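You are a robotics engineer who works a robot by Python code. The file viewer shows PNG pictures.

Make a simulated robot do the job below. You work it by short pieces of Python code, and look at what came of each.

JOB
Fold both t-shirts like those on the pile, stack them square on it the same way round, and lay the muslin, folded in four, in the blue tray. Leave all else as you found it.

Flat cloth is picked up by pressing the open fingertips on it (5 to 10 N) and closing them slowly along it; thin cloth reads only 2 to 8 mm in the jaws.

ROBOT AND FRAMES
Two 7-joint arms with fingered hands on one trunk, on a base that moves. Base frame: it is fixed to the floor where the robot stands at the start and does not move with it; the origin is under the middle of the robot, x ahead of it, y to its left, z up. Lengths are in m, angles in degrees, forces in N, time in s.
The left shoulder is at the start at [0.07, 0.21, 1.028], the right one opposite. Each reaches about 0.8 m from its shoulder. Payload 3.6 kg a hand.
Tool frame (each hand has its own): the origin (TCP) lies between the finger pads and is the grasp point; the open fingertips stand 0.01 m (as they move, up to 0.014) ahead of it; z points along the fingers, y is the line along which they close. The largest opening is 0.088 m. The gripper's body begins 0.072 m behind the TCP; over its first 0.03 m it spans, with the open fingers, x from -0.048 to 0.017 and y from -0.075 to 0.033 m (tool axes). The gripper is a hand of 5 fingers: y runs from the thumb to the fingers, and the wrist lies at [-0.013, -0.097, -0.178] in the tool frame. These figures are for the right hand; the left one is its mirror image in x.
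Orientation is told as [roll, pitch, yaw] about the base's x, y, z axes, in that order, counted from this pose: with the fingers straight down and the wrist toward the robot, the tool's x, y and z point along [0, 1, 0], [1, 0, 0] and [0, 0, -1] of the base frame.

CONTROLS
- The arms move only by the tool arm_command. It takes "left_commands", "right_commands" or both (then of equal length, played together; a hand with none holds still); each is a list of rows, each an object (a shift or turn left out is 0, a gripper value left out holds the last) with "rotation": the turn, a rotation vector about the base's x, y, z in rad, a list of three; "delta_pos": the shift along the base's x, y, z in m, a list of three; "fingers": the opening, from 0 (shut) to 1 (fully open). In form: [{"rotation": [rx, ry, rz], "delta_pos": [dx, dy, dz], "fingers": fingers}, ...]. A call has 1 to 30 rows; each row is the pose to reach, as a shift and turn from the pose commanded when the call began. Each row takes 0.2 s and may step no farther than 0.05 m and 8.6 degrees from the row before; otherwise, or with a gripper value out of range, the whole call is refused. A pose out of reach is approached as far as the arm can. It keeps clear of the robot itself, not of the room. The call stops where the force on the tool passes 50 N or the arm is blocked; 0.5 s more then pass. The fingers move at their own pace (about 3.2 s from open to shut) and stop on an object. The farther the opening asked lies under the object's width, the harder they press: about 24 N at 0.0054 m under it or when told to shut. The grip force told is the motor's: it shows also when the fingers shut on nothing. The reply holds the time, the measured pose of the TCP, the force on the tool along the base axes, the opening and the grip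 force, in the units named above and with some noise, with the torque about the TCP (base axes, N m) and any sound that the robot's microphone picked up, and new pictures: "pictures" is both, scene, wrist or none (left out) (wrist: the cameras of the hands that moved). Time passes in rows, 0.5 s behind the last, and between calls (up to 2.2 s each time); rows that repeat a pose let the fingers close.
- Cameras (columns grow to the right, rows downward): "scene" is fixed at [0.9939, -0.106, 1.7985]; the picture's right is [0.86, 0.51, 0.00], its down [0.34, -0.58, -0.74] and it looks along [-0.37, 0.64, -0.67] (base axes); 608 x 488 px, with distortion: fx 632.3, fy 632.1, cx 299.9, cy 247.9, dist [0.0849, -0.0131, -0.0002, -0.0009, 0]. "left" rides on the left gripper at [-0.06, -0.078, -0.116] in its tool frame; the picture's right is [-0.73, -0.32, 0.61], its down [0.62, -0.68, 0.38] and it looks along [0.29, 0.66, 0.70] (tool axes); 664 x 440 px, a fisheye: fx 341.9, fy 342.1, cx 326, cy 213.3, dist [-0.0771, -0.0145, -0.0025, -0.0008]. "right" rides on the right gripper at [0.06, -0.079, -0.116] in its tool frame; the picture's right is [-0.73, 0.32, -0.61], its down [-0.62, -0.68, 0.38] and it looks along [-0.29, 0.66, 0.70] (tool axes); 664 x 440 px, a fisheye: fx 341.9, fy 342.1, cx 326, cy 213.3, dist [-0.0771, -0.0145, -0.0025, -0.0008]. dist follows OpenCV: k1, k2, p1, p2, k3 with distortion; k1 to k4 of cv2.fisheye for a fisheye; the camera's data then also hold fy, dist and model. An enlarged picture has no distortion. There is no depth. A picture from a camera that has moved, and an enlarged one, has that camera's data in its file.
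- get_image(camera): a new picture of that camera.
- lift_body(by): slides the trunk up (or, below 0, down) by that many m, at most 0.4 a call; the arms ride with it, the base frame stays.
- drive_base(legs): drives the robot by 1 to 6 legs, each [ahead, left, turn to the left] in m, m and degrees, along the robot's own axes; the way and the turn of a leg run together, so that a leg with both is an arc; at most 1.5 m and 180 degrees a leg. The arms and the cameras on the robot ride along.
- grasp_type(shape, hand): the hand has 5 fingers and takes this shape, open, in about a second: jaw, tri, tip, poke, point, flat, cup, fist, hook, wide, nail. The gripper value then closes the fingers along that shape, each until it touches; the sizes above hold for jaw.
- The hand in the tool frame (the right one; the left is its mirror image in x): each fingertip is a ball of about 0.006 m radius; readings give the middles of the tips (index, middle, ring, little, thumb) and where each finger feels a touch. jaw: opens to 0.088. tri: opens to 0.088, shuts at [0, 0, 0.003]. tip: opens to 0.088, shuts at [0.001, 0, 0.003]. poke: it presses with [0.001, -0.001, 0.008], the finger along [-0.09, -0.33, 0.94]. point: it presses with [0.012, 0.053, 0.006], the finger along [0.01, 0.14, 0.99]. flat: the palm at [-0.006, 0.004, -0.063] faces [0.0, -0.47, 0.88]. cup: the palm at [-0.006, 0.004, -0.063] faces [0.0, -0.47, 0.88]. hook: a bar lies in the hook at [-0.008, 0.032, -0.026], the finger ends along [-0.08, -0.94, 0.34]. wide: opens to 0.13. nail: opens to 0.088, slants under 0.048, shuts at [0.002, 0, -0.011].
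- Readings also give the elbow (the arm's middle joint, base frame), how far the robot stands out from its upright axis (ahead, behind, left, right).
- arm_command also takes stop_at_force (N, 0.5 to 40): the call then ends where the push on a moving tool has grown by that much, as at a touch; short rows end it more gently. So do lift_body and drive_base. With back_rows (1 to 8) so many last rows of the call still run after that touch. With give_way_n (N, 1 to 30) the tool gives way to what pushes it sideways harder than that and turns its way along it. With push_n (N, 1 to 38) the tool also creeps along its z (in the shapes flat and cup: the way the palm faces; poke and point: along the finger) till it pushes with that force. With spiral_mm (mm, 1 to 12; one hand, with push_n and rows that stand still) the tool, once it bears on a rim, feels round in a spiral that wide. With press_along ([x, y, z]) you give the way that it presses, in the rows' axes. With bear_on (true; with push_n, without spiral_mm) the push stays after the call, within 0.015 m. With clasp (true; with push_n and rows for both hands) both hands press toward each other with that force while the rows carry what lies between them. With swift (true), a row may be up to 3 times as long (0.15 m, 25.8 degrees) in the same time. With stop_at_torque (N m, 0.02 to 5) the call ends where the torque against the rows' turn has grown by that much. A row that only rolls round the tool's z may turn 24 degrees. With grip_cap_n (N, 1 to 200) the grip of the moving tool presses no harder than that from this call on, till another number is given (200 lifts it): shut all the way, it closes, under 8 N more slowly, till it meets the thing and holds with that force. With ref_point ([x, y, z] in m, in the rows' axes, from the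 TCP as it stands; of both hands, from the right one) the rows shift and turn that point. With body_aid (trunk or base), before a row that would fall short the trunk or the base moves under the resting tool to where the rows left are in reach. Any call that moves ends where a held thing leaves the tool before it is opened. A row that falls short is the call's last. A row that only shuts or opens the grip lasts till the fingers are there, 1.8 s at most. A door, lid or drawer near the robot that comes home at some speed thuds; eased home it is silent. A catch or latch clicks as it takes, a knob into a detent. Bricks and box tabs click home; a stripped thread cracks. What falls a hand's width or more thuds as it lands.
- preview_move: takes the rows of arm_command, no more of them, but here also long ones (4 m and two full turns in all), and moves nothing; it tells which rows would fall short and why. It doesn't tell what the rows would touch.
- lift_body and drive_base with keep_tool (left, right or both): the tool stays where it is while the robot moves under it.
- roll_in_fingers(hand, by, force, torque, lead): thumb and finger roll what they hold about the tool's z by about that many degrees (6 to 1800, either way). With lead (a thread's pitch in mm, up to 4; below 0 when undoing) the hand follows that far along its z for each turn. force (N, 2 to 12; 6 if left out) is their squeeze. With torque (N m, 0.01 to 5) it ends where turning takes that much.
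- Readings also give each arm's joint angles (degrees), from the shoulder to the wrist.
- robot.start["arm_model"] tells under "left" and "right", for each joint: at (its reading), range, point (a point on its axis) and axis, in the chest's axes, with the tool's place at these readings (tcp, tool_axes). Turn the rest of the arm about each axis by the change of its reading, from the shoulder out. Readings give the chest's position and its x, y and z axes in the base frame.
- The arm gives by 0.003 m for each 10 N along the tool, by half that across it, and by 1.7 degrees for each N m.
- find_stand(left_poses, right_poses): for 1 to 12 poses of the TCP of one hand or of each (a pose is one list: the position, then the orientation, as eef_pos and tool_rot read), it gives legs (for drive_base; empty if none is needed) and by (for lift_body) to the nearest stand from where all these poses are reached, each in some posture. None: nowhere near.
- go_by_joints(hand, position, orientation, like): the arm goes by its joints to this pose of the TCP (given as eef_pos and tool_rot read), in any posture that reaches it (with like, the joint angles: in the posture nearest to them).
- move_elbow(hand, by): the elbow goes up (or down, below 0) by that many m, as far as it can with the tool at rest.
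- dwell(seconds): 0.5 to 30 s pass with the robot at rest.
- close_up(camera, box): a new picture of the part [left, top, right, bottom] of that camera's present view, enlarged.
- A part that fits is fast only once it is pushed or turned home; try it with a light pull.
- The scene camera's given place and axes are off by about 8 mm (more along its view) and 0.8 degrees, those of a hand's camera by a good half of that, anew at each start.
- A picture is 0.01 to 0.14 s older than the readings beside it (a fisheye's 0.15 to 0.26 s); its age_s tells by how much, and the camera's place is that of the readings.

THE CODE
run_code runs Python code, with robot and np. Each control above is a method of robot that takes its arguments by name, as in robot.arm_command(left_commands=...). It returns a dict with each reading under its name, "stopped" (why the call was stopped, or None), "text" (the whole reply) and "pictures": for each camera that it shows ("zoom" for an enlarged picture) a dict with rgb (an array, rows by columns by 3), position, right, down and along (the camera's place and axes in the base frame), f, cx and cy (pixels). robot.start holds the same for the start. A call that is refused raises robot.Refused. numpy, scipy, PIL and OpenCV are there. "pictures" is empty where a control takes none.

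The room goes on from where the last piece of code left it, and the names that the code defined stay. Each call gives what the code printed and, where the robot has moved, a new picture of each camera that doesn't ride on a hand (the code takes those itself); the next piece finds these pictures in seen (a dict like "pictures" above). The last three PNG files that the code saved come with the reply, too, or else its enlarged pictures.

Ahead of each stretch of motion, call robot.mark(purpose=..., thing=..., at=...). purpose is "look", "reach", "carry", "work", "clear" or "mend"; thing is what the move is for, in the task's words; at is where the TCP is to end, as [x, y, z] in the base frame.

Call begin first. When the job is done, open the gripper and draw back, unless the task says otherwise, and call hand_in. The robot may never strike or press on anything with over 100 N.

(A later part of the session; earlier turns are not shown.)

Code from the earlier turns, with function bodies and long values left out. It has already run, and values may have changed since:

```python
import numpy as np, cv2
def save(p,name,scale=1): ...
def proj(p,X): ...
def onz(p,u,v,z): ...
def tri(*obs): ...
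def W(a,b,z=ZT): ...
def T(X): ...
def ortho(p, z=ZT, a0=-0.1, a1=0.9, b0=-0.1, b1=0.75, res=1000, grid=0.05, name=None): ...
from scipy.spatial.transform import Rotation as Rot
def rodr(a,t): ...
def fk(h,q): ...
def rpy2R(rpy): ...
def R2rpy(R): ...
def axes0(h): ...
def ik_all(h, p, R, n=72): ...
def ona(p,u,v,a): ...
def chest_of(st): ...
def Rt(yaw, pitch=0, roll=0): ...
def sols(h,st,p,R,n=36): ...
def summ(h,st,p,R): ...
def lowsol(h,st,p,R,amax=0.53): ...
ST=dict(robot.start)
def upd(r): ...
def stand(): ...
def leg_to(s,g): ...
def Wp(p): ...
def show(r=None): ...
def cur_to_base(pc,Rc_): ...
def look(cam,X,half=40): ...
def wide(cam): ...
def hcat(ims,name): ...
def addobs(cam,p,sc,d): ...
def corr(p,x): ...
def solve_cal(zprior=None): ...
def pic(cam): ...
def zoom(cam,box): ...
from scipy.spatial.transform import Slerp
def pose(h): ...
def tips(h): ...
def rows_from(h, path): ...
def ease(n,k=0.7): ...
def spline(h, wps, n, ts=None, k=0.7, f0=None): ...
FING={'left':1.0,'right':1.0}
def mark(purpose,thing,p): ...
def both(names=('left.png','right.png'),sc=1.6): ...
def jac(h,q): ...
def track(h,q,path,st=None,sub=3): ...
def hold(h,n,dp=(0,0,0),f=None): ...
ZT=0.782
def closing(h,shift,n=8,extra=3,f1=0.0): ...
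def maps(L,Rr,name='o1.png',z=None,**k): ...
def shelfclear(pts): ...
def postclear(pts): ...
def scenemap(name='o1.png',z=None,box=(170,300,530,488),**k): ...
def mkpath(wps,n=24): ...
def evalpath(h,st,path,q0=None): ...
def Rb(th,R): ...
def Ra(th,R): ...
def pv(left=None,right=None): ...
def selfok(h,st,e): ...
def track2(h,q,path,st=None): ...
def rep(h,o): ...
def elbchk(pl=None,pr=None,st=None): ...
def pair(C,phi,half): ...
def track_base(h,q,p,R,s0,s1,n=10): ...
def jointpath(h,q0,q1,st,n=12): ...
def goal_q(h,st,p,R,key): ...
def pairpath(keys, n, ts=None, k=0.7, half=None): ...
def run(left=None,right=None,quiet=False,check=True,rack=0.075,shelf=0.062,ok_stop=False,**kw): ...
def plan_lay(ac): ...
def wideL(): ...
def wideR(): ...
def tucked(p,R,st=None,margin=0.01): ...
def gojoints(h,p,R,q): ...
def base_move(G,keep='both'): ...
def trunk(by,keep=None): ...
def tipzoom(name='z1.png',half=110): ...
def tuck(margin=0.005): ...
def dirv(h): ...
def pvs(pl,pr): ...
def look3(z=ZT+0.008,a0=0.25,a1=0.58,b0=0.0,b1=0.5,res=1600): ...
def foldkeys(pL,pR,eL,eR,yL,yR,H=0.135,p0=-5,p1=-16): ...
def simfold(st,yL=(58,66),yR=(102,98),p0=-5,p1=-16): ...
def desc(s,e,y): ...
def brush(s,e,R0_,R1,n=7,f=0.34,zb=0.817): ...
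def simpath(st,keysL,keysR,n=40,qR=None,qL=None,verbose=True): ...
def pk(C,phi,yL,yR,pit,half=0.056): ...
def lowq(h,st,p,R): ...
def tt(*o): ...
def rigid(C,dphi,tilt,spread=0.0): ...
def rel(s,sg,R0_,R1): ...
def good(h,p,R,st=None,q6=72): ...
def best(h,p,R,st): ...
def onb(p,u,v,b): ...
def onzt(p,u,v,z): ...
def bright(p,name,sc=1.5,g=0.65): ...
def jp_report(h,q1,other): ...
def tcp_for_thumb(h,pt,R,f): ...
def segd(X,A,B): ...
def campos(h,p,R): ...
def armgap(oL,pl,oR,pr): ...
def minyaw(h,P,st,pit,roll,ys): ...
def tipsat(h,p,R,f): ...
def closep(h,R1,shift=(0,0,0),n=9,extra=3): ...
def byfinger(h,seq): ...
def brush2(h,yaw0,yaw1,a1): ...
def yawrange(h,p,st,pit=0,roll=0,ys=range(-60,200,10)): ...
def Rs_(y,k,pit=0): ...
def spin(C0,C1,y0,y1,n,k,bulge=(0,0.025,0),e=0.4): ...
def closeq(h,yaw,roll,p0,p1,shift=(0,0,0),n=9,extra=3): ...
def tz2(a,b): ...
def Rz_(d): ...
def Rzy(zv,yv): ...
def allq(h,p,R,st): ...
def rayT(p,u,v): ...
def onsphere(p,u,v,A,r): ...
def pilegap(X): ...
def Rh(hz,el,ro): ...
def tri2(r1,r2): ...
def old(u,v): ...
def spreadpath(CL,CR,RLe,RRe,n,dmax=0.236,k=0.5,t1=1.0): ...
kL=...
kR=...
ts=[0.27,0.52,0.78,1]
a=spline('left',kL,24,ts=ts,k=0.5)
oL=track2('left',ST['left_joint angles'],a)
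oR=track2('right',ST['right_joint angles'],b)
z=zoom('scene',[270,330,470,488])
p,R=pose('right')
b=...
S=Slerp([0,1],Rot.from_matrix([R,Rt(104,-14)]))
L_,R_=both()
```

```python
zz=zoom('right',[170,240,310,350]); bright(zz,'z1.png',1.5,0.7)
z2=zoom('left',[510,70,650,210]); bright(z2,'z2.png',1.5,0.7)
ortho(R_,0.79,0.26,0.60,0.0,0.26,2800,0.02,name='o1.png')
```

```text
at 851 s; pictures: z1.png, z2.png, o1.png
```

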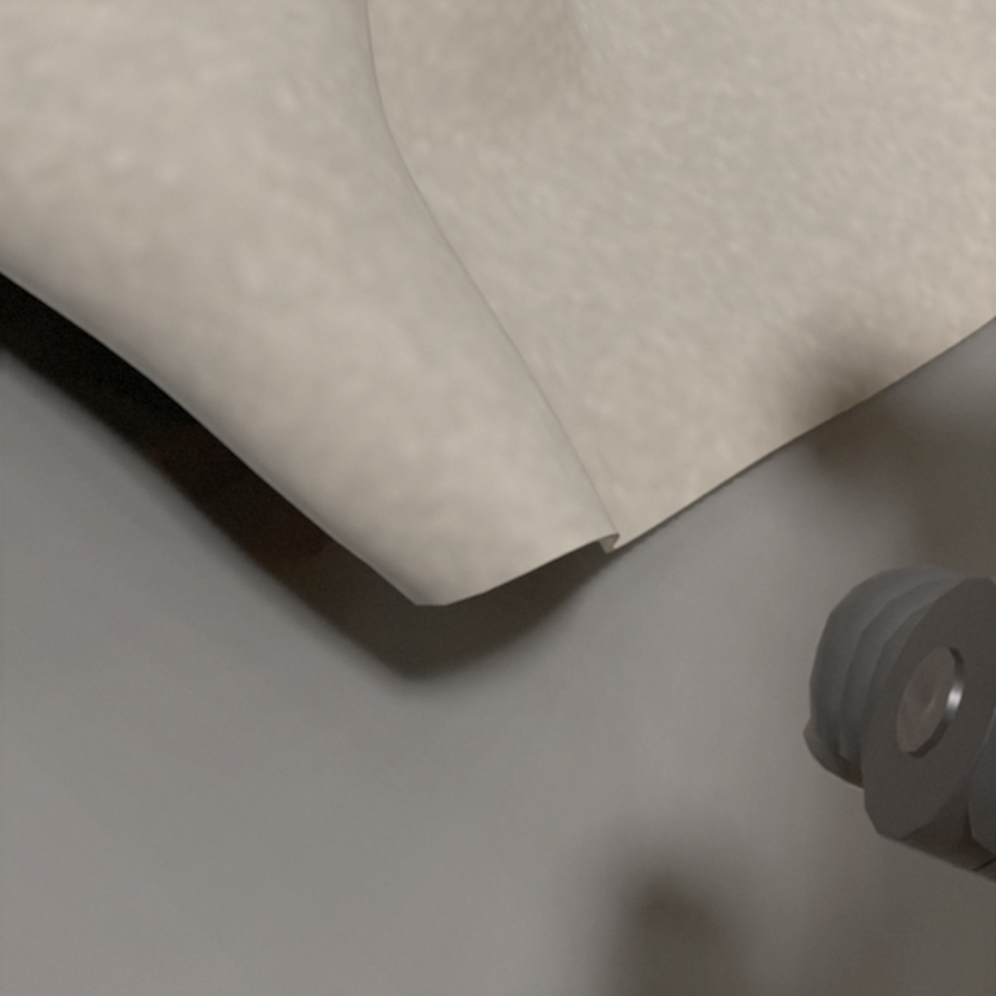

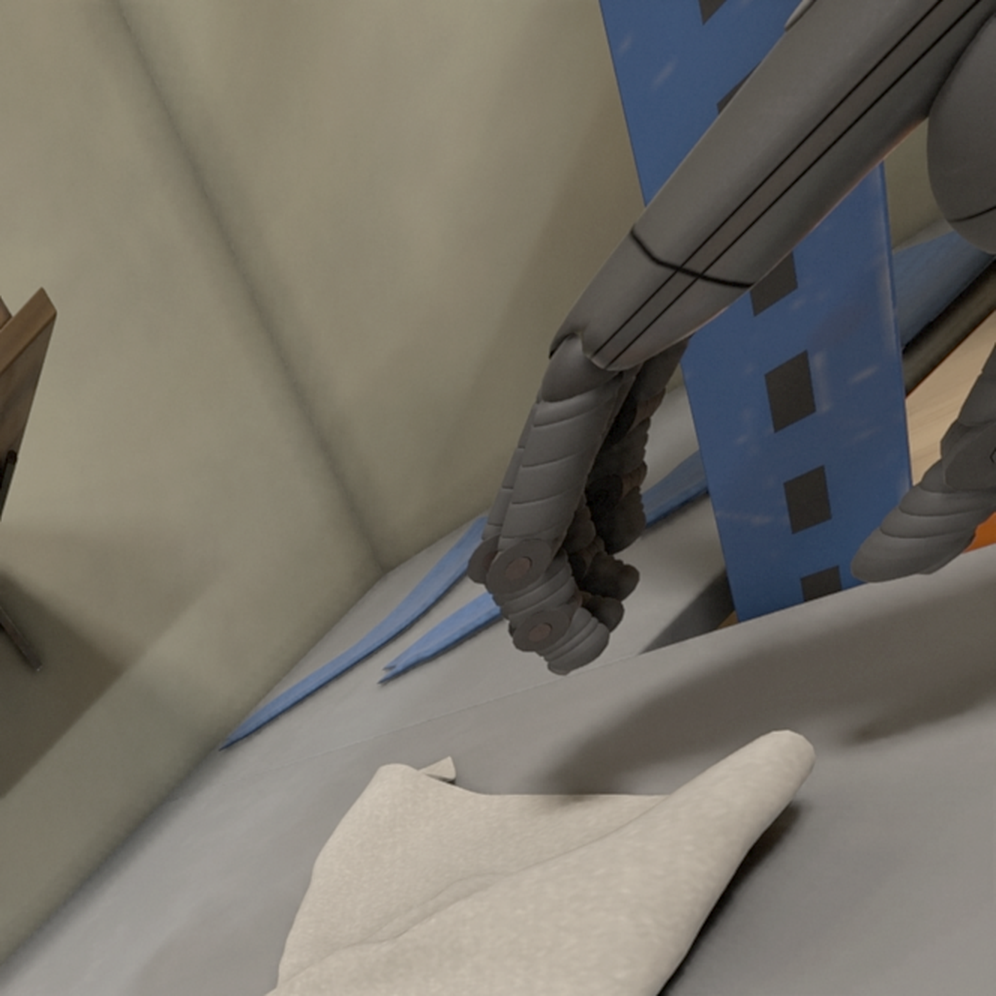

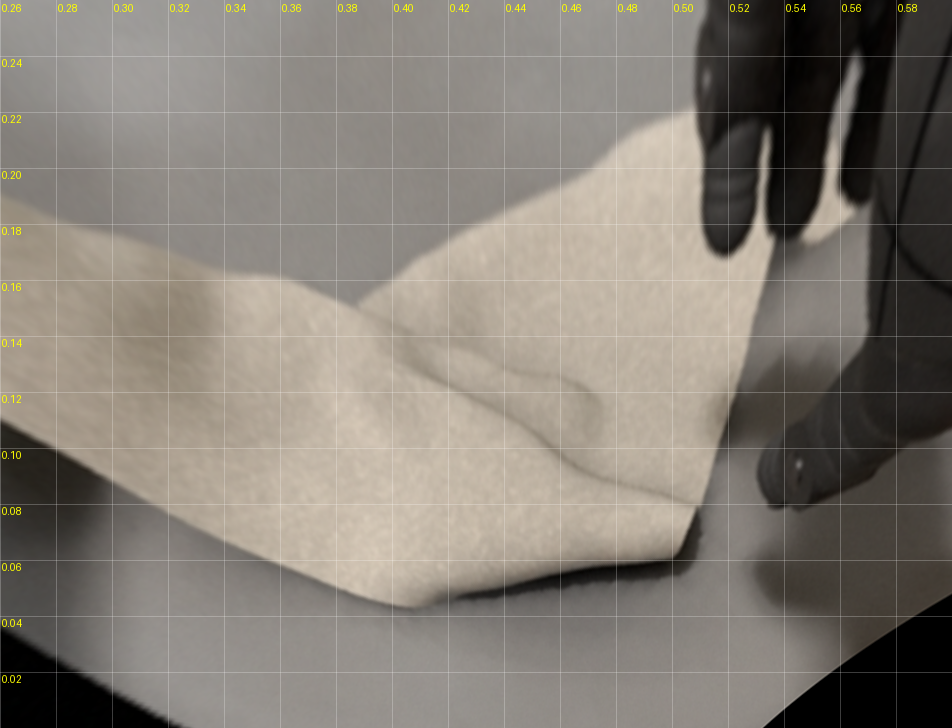

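```python
print('roll end',tt((zz,420/1.5,603/1.5),(z2,805/1.5,742/1.5)),'roll left',tt((R_,150/1.6,322/1.6),(L_,988/1.6,385/1.6)))
print('shadow edge',[onzt(R_,u/1.6,v/1.6,ZT) for u,v in((200,390),(270,455),(350,518))], 'top edge',[onzt(R_,u/1.6,v/1.6,0.792) for u,v in((200,372),(270,432),(355,507))])
RBp=Rt(98,-4,0); fB=0.30
PB=tcp_for_thumb('right',(0.455,0.037,0.788),RBp,fB); print(PB,np.round(tipsat('right',PB,RBp,fB),3))
b=spline('right',[(PB+np.array([0.008,0,0.035]),RBp,fB),(PB+np.array([0,0,0.006]),RBp,fB)],11)
oR=track2('right',ST['right_joint angles'],b); rep('right',oR); hl=hold('left',11); print(armgap(track2('left',ST['left_joint angles'],hl),hl,oR,b))
```

```text
roll end (array([0.499, 0.053, 0.806]), [0.002, 0.002]) roll left (array([0.406, 0.048, 0.781]), [0.001, 0.001])
shadow edge [array([0.437, 0.05 , 0.782]), array([0.469, 0.056, 0.782]), array([0.503, 0.062, 0.782])] top edge [array([0.435, 0.048, 0.792]), array([0.465, 0.056, 0.792]), array([0.501, 0.061, 0.792])]
[0.45230521 0.05617443 0.79135887] [[0.445 0.075 0.791]
 [0.458 0.077 0.79 ]
 [0.472 0.079 0.793]
 [0.455 0.037 0.789]]
  right shelf 0.374 rack 0.114 q6 -58 q4 88..94 flags [] end [  4  12   2  88  22 -53 -16] [ 0.45 -0.34  0.98]
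[0.175 0.171 0.195 0.109]
at 851 s; pictures: none, as the robot has not moved
```

```python
PB=tcp_for_thumb('right',(0.457,0.034,0.788),RBp,fB)
b=spline('right',[(PB+np.array([0.008,0,0.04]),RBp,fB),(PB+np.array([0,0,0.006]),RBp,fB)],11)
mark('mend','muslin',PB)
r=run(right=b,quiet=True,grip_cap_n=14)
r=run(right=hold('right',5,(0,0,-0.004)),push_n=4,press_along=[0,0,-1],check=False)
print(np.round(tips('right'),3))
L_,R_=both()
```

```text
stopped: None t 854.9
left [0.2786 0.0994 0.8851] [  0.  -28.2  74. ] F [-1.4  2.  -1.6] w 0.0 g 23.9 elb [-0.05 -0.13  1.09] q [ 53  10 -95  81 -16 -60  95]
right [0.4538 0.0527 0.7929] [-0.1 -3.9 98. ] F [ 0.7 -1.6  3.6] w 0.0258 g 0.2 elb [ 0.46 -0.35  0.98] q [  4  13   0  88  22 -52 -14]
stand [ 0.169 -0.45  87.9    1.28 ] out [0.58, 0.27, 0.3, 0.34]
[[0.446 0.071 0.791]
 [0.459 0.073 0.791]
 [0.473 0.076 0.794]
 [0.487 0.079 0.804]
 [0.456 0.033 0.788]]
at 855 s; pictures: scene, left.png, right.png
```

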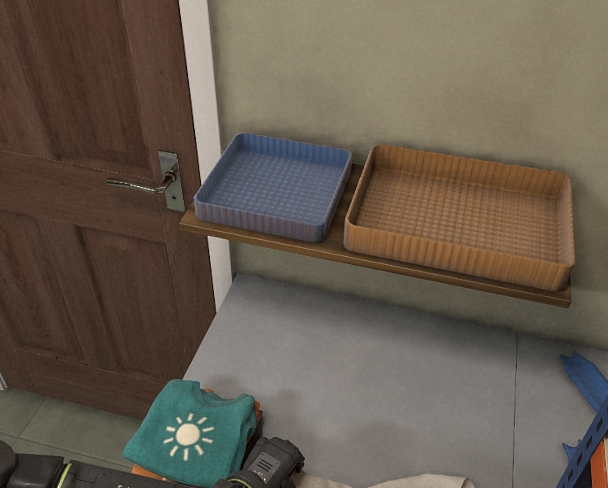

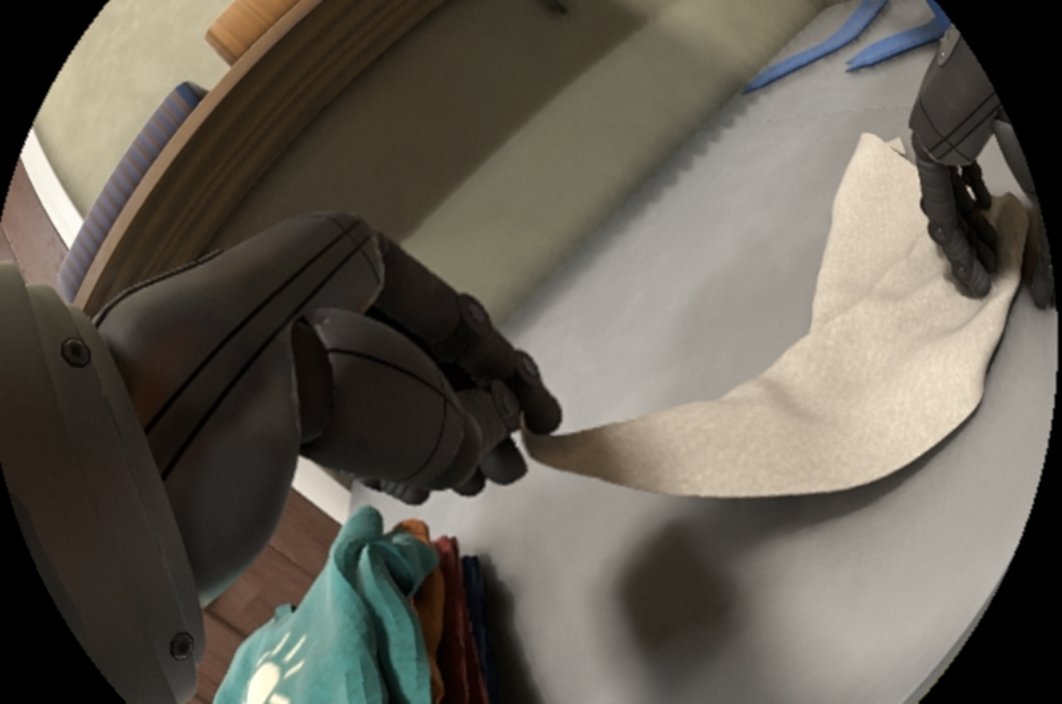

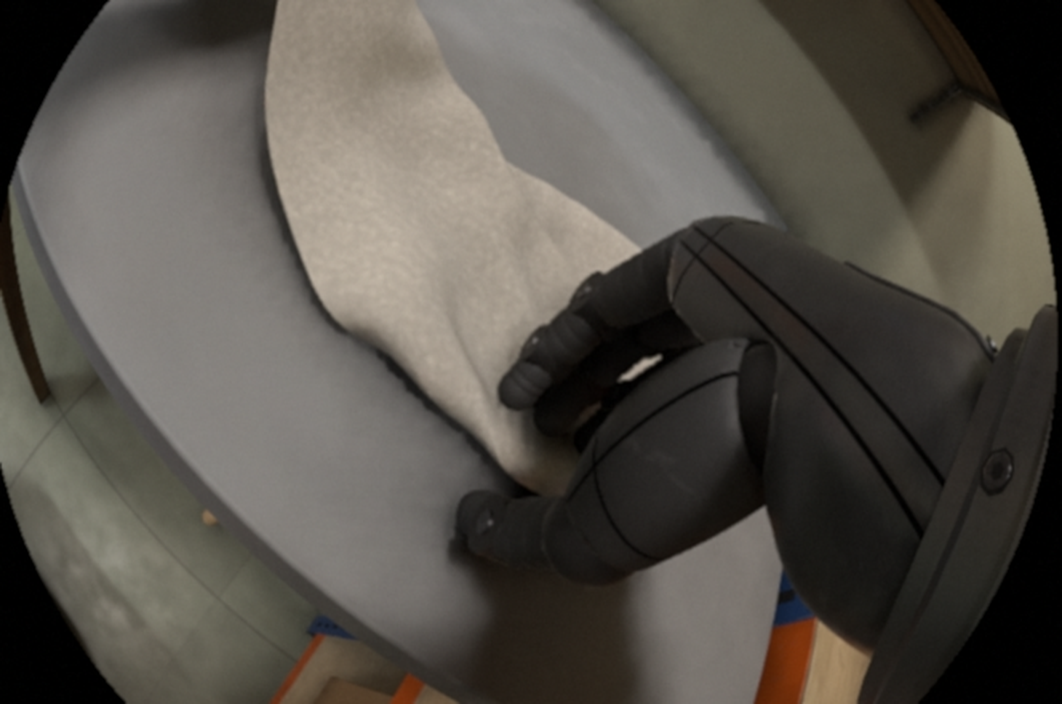

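```python
L_,R_=both()
print(pose('left'),pose('right'),FING,stand())
```

```text
(array([0.2786, 0.0994, 0.8851]), array([[-9.61261696e-01,  2.42920153e-01,  1.30252643e-01],
       [ 2.75637356e-01,  8.47163251e-01,  4.54244950e-01],
       [ 2.77555756e-17,  4.72550765e-01, -8.81303452e-01]])) (array([0.4538, 0.0527, 0.7929]), array([[-0.99028308, -0.13885081, -0.00773754],
       [-0.13905534,  0.98797488,  0.06759617],
       [-0.00174129,  0.06801529, -0.99768276]])) {'left': np.float64(0.0), 'right': np.float64(0.3)} (np.float64(0.169), np.float64(-0.4503), 87.9, 1.28)
at 855 s; pictures: left.png, right.png
```

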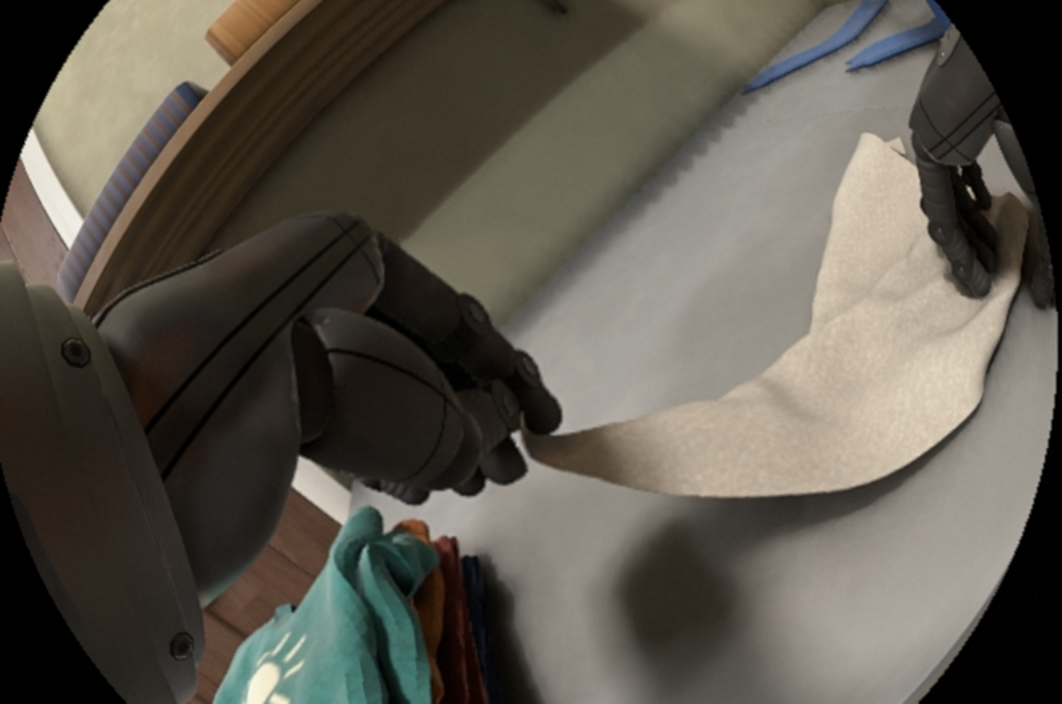

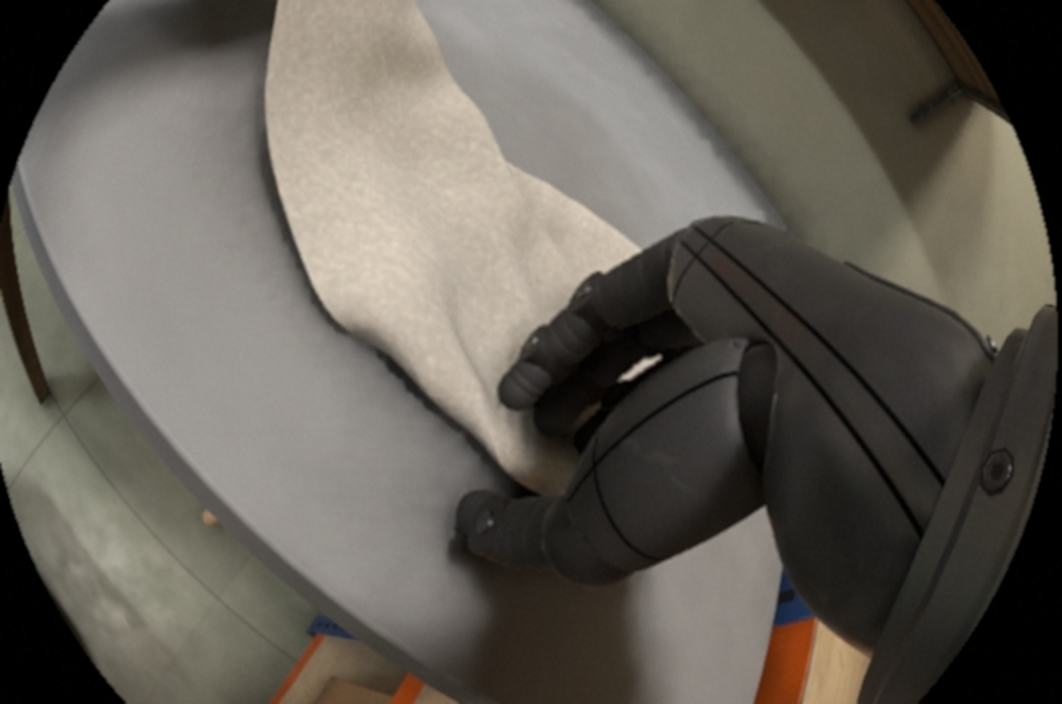

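```python
p,R=pose('right')
mark('reach','muslin',p)
r=run(right=closeq('right',98,0,-4,-10,0.004*dirv('right')),push_n=4,press_along=[0,0,-1],check=False)
L_,R_=both()
```

```text
stopped: None t 857.7
left [0.2786 0.0994 0.8851] [  0.  -28.2  74. ] F [-1.1  2.2 -1.8] w 0.0 g 24.0 elb [-0.05 -0.13  1.09] q [ 53  10 -95  81 -16 -60  95]
right [0.4535 0.0571 0.7912] [ -0.1 -10.1  98.1] F [ 1.2 -1.9  4.2] w 0.0095 g 14.1 elb [ 0.46 -0.36  0.98] q [  2  13   1  87  25 -43 -17]
stand [ 0.169 -0.45  87.9    1.28 ] out [0.58, 0.27, 0.3, 0.34]
at 858 s; pictures: scene, left.png, right.png
```

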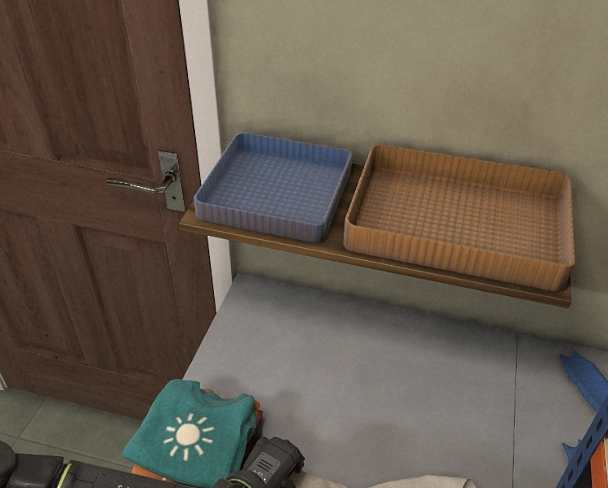

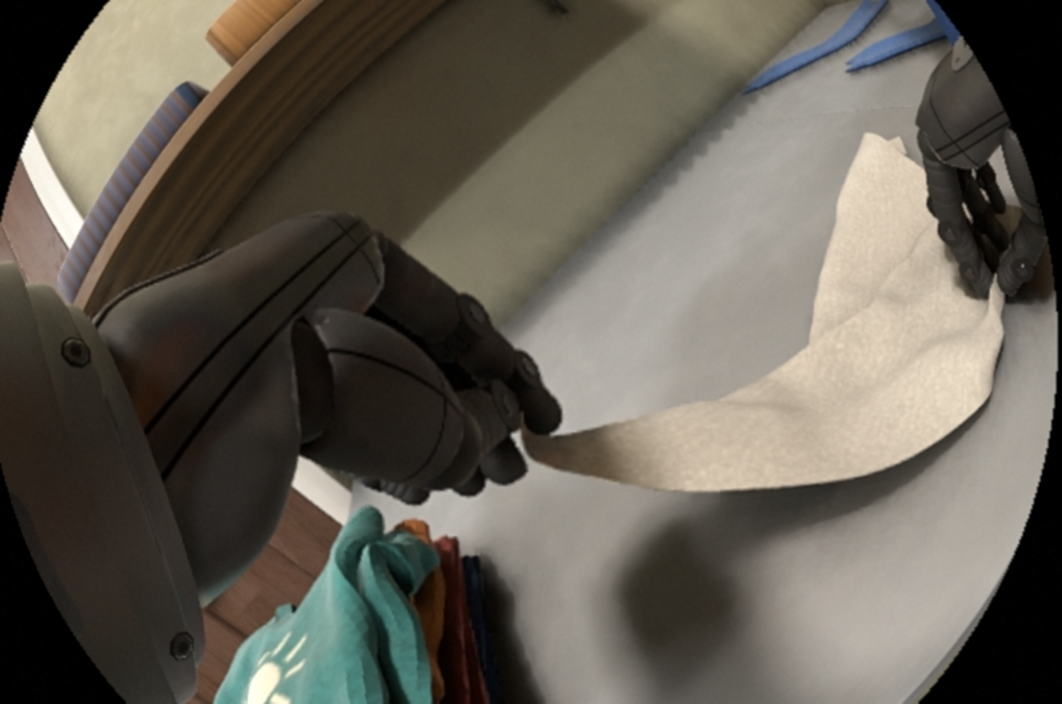

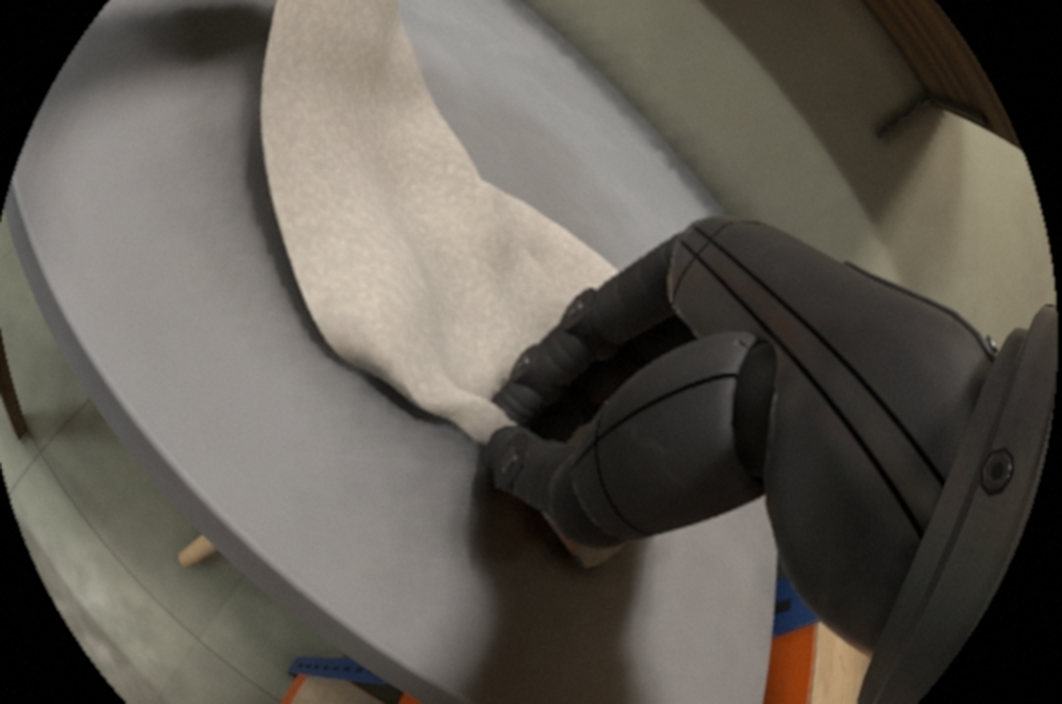

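```python
pl=spline('left',[((0.262,0.135,0.97),Rt(68,-34),None),((0.25,0.17,1.08),Rt(62,-42),None)],14)
pr=spline('right',[((0.458,0.11,0.92),Rt(98,-24),None),((0.46,0.17,1.08),Rt(98,-42),None)],14)
print([round(float(np.linalg.norm(a[0]-b[0])),3) for a,b in zip(pl,pr)])
pvs(pl,pr)
```

```text
[0.203, 0.203, 0.202, 0.203, 0.203, 0.203, 0.204, 0.205, 0.206, 0.207, 0.208, 0.209, 0.21, 0.21]
at 858 s; pictures: scene
```

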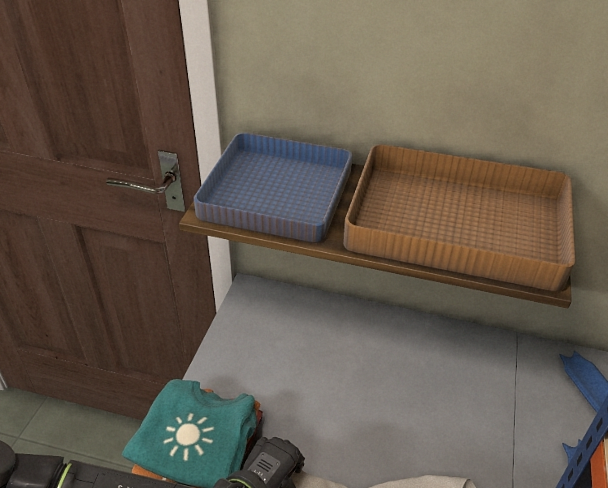

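```python
def chk(pl,pr):
    print(pvs(pl,pr))
    o={}
    for h,pa in(('left',pl),('right',pr)):
        if pa is None: continue
        Rl=pose(h)[1]; o[h]=track2(h,ST[h+'_joint angles'],[(p,Rl if R is None else R,f) for p,R,f in pa]); rep(h,o[h])
    if len(o)==2:
        try: print('armgap',armgap(o['left'],pl,o['right'],pr))
        except Exception as e: print(e)
chk(pl,pr)
```

```text
every row is in reach
  left shelf 0.277 rack 0.402 q6 -60 q4 81..96 flags [] end [ 71  24 -90  96  -8 -47  87] [-0.12 -0.09  1.19]
  right shelf 0.296 rack 0.119 q6 -47 q4 88..105 flags [] end [ 18  16   6 105  32 -46 -14] [ 0.47 -0.27  1.01]
armgap [0.183 0.183 0.202 0.123]
at 858 s; pictures: scene
```

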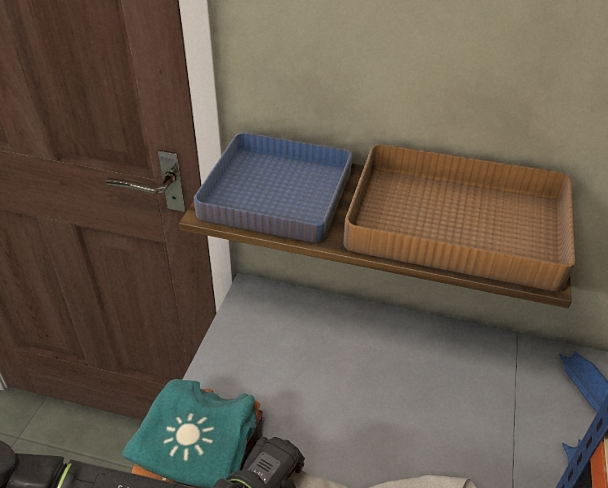

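```python
mark('work','muslin',(0.46,0.17,1.08))
r=run(left=pl,right=pr)
L_,R_=both()
```

```text
stopped: None t 861.1
left [0.2496 0.1701 1.0798] [ -0.3 -41.9  62.2] F [-1.5  1.3 -3.4] w 0.0 g 23.6 elb [-0.12 -0.1   1.18] q [ 71  25 -89  96  -8 -47  87]
right [0.46   0.1702 1.0784] [  0.3 -42.   97.9] F [ 1.5 -2.5 -1.2] w 0.0058 g 14.0 elb [ 0.48 -0.28  1.01] q [ 18  16   5 105  32 -46 -13]
stand [ 0.169 -0.45  87.9    1.28 ] out [0.66, 0.27, 0.37, 0.36]
at 862 s; pictures: scene, left.png, right.png
```

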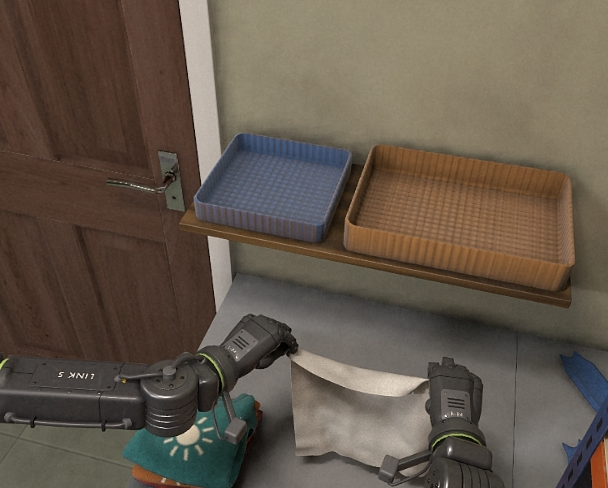

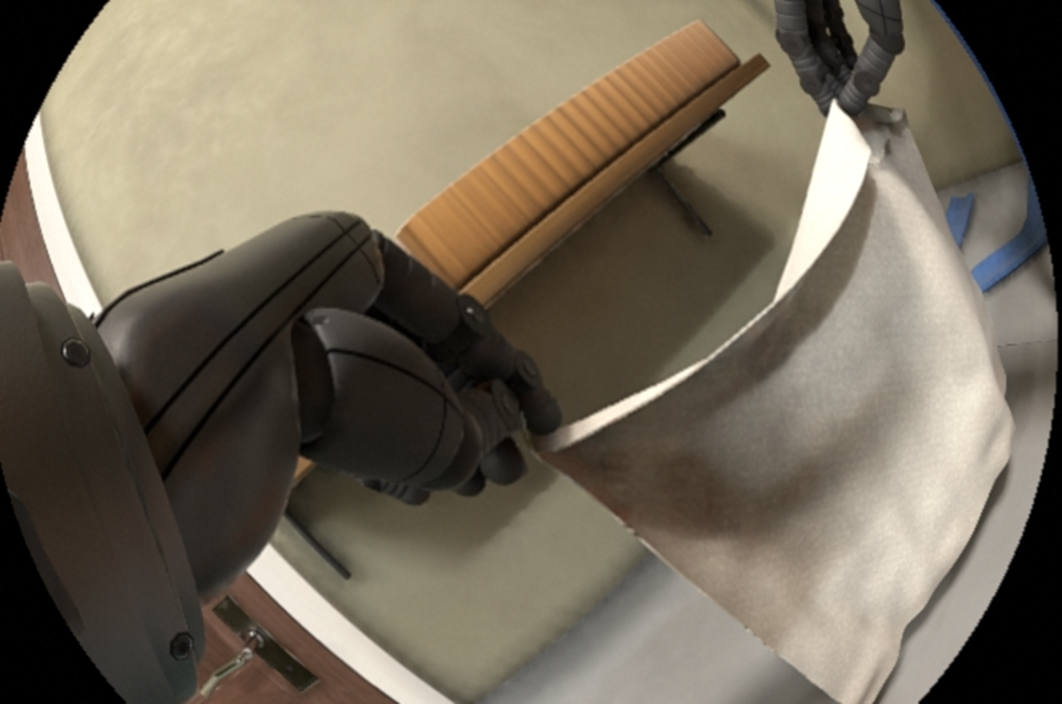

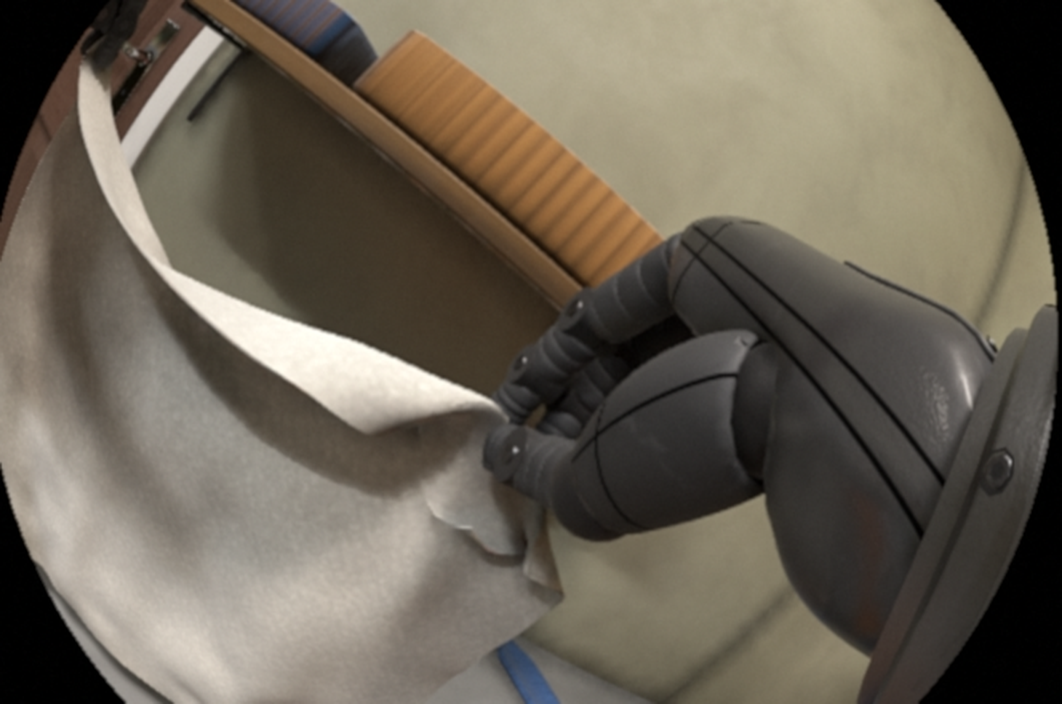

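```python
zs=zoom('scene',[260,320,500,488]); save(zs,'zs.png') if 'save' in globals() else None
zl=zoom('left',[300,20,664,440]); bright(zl,'zl.png',1.5,1.0)
zr=zoom('right',[180,200,420,440]); bright(zr,'zr.png',1.5,1.0)
```

```text
at 863 s; pictures: zs.png, zl.png, zr.png
```

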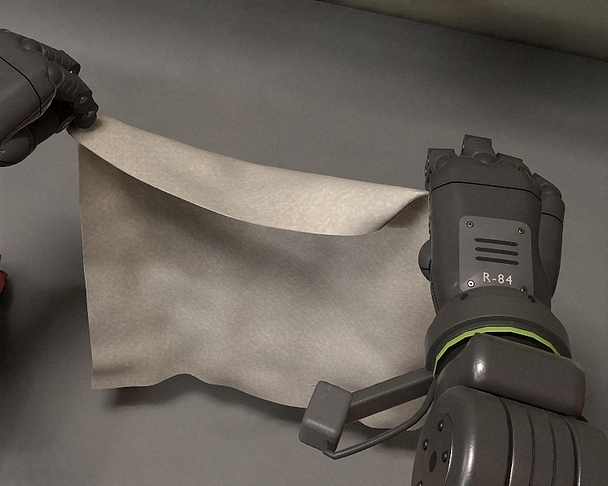

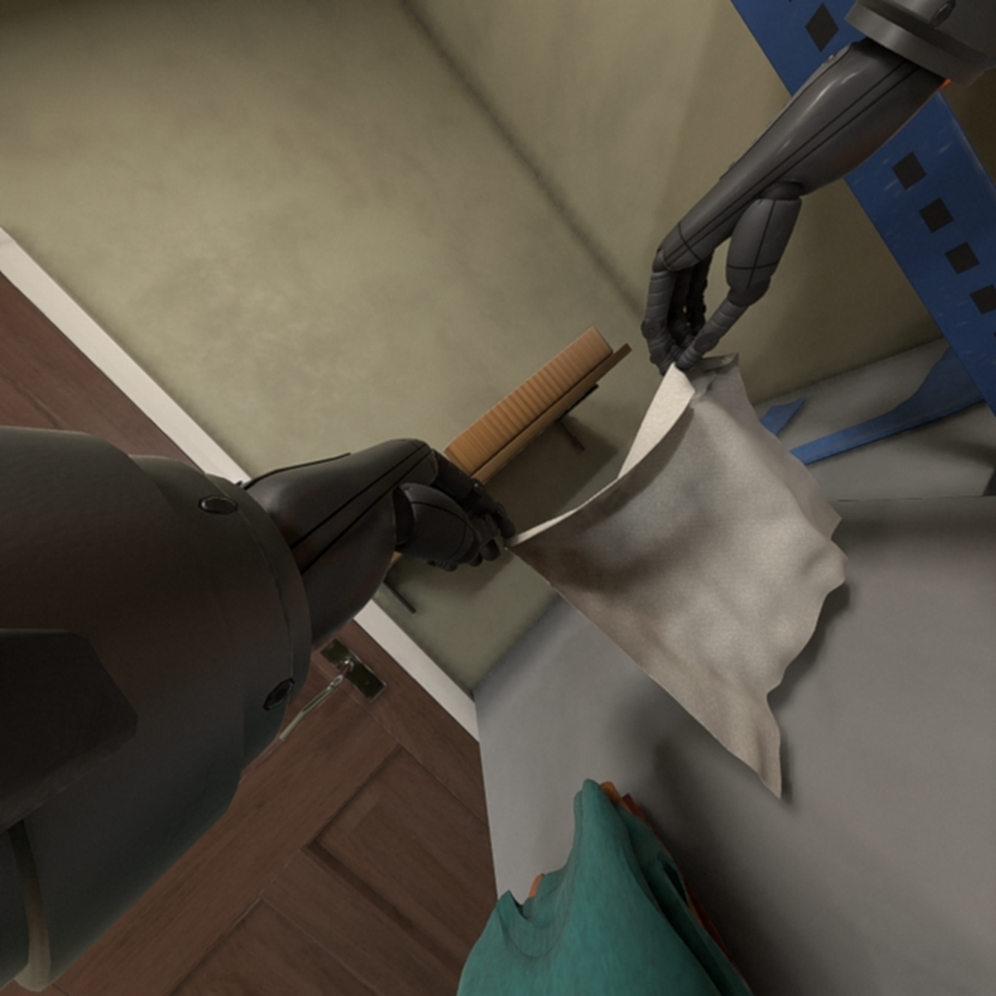

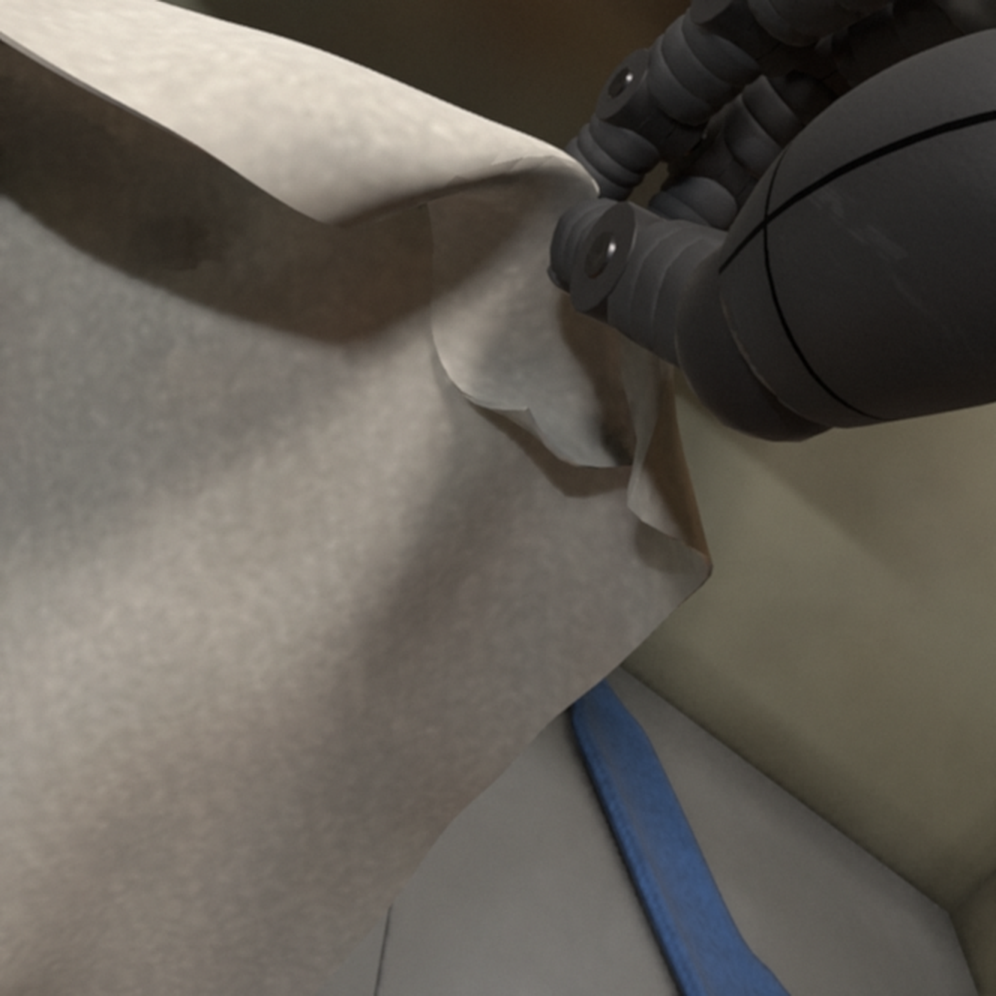

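```python
print('D',tt((zs,92,388),(zl,781/1.5,797/1.5)))
print('A',tt((zs,78,140),(zl,508/1.5,548/1.5)))
print('flap tip',tt((zs,372,233),(zr,337/1.5,224/1.5)))
print('right fold end',tt((zl,738/1.5,356/1.5),(zr,710/1.5,570/1.5)))
print('wave',tt((zs,190,374),(zl,768/1.5,697/1.5)))
for z in (0.785,0.80,0.82): print('C',z,onzt(zl,840/1.5,517/1.5,z),'w',onzt(zl,845/1.5,583/1.5,z))
zr2=zoom('right',[0,100,400,440]); bright(zr2,'zr2.png',1.5,0.9)
zl2=zoom('left',[480,40,664,440]); bright(zl2,'zl2.png',1.5,0.9)
```

```text
D (array([0.268, 0.148, 0.831]), [0.0021, 0.0021])
A (array([0.25 , 0.165, 1.071]), [0.0038, 0.0038])
flap tip (array([0.426, 0.152, 1.064]), [0.002, 0.002])
right fold end (array([0.504, 0.169, 1.05 ]), [0.0012, 0.0012])
wave (array([0.327, 0.184, 0.815]), [0.0025, 0.0025])
C 0.785 [0.584 0.224 0.785] w [0.484 0.194 0.785]
C 0.8 [0.568 0.215 0.8  ] w [0.472 0.186 0.8  ]
C 0.82 [0.547 0.202 0.82 ] w [0.457 0.175 0.82 ]
at 863 s; pictures: zr2.png, zl2.png
```

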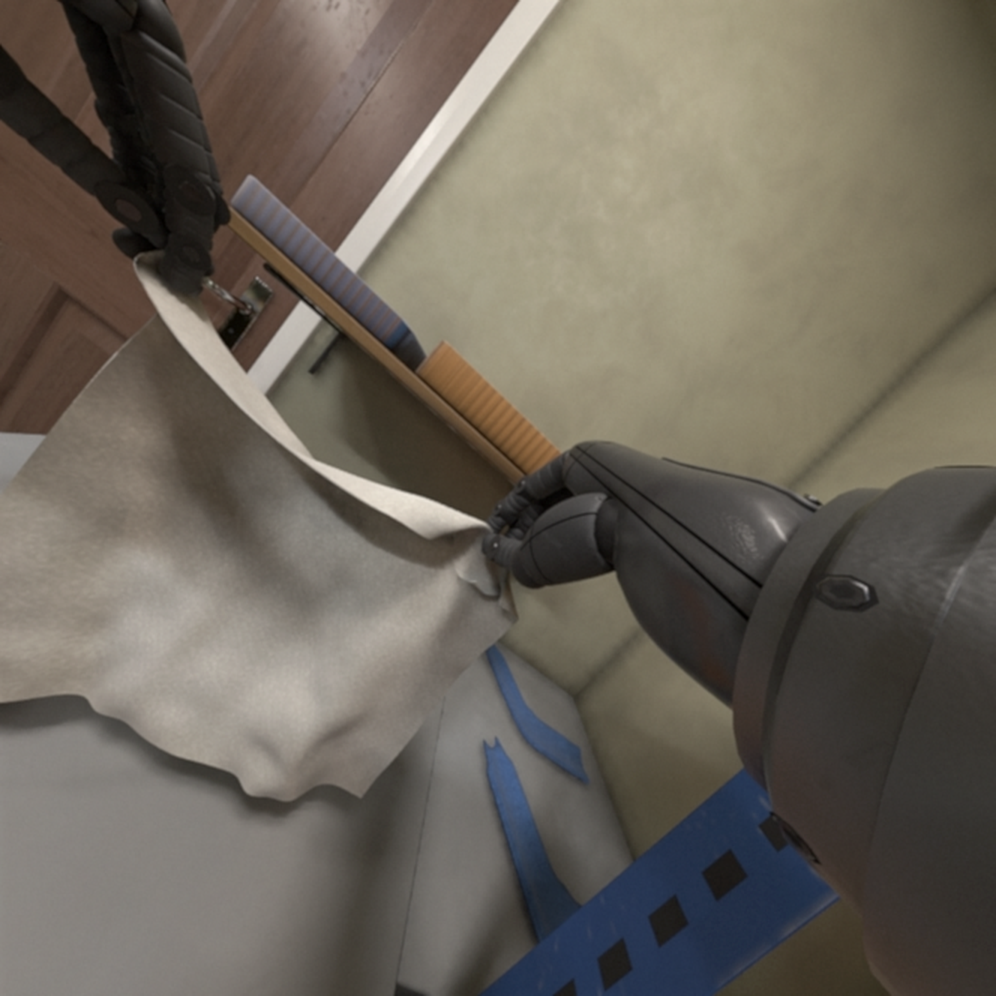

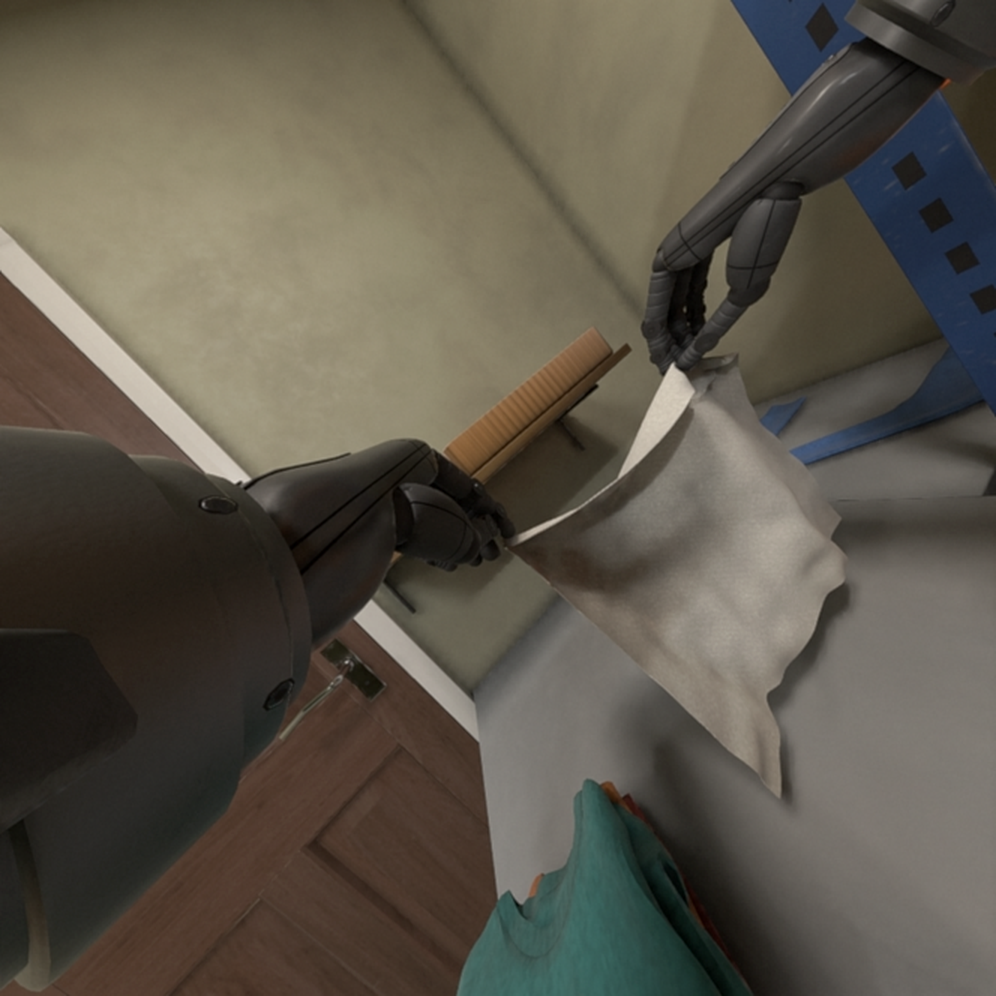

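```python
print('C',tt((zr2,360/1.5,797/1.5),(zl,840/1.5,517/1.5)))
print('w',tt((zr2,287/1.5,802/1.5),(zl,845/1.5,583/1.5)))
print('wave',tt((zr2,82/1.5,696/1.5),(zl,768/1.5,697/1.5)))
z1=zoom('right',[20,0,130,110]); bright(z1,'z1.png',1.3,0.6)
z2=zoom('right',[230,230,370,390]); bright(z2,'z2.png',1.3,0.8)
z3=zoom('left',[490,40,600,150]); bright(z3,'z3.png',1.3,0.8)
print(tips('left'),tips('right'))
```

```text
C (array([0.525, 0.189, 0.84 ]), [0.0006, 0.0006])
w (array([0.486, 0.197, 0.782]), [0.0017, 0.0017])
wave (array([0.325, 0.18 , 0.82 ]), [0.001, 0.001])
[[0.25684951 0.17095043 1.07938598]
 [0.23945834 0.16847668 1.07783744]
 [0.22897657 0.1800889  1.07947421]
 [0.21493368 0.18101223 1.08780995]
 [0.25184717 0.17356175 1.0903426 ]] [[0.45319327 0.17769896 1.0830102 ]
 [0.46899992 0.17873283 1.08159566]
 [0.48246426 0.17634763 1.07999805]
 [0.4960992  0.17306819 1.08942321]
 [0.45823133 0.16912256 1.07767135]]
at 863 s; pictures: z1.png, z2.png, z3.png
```

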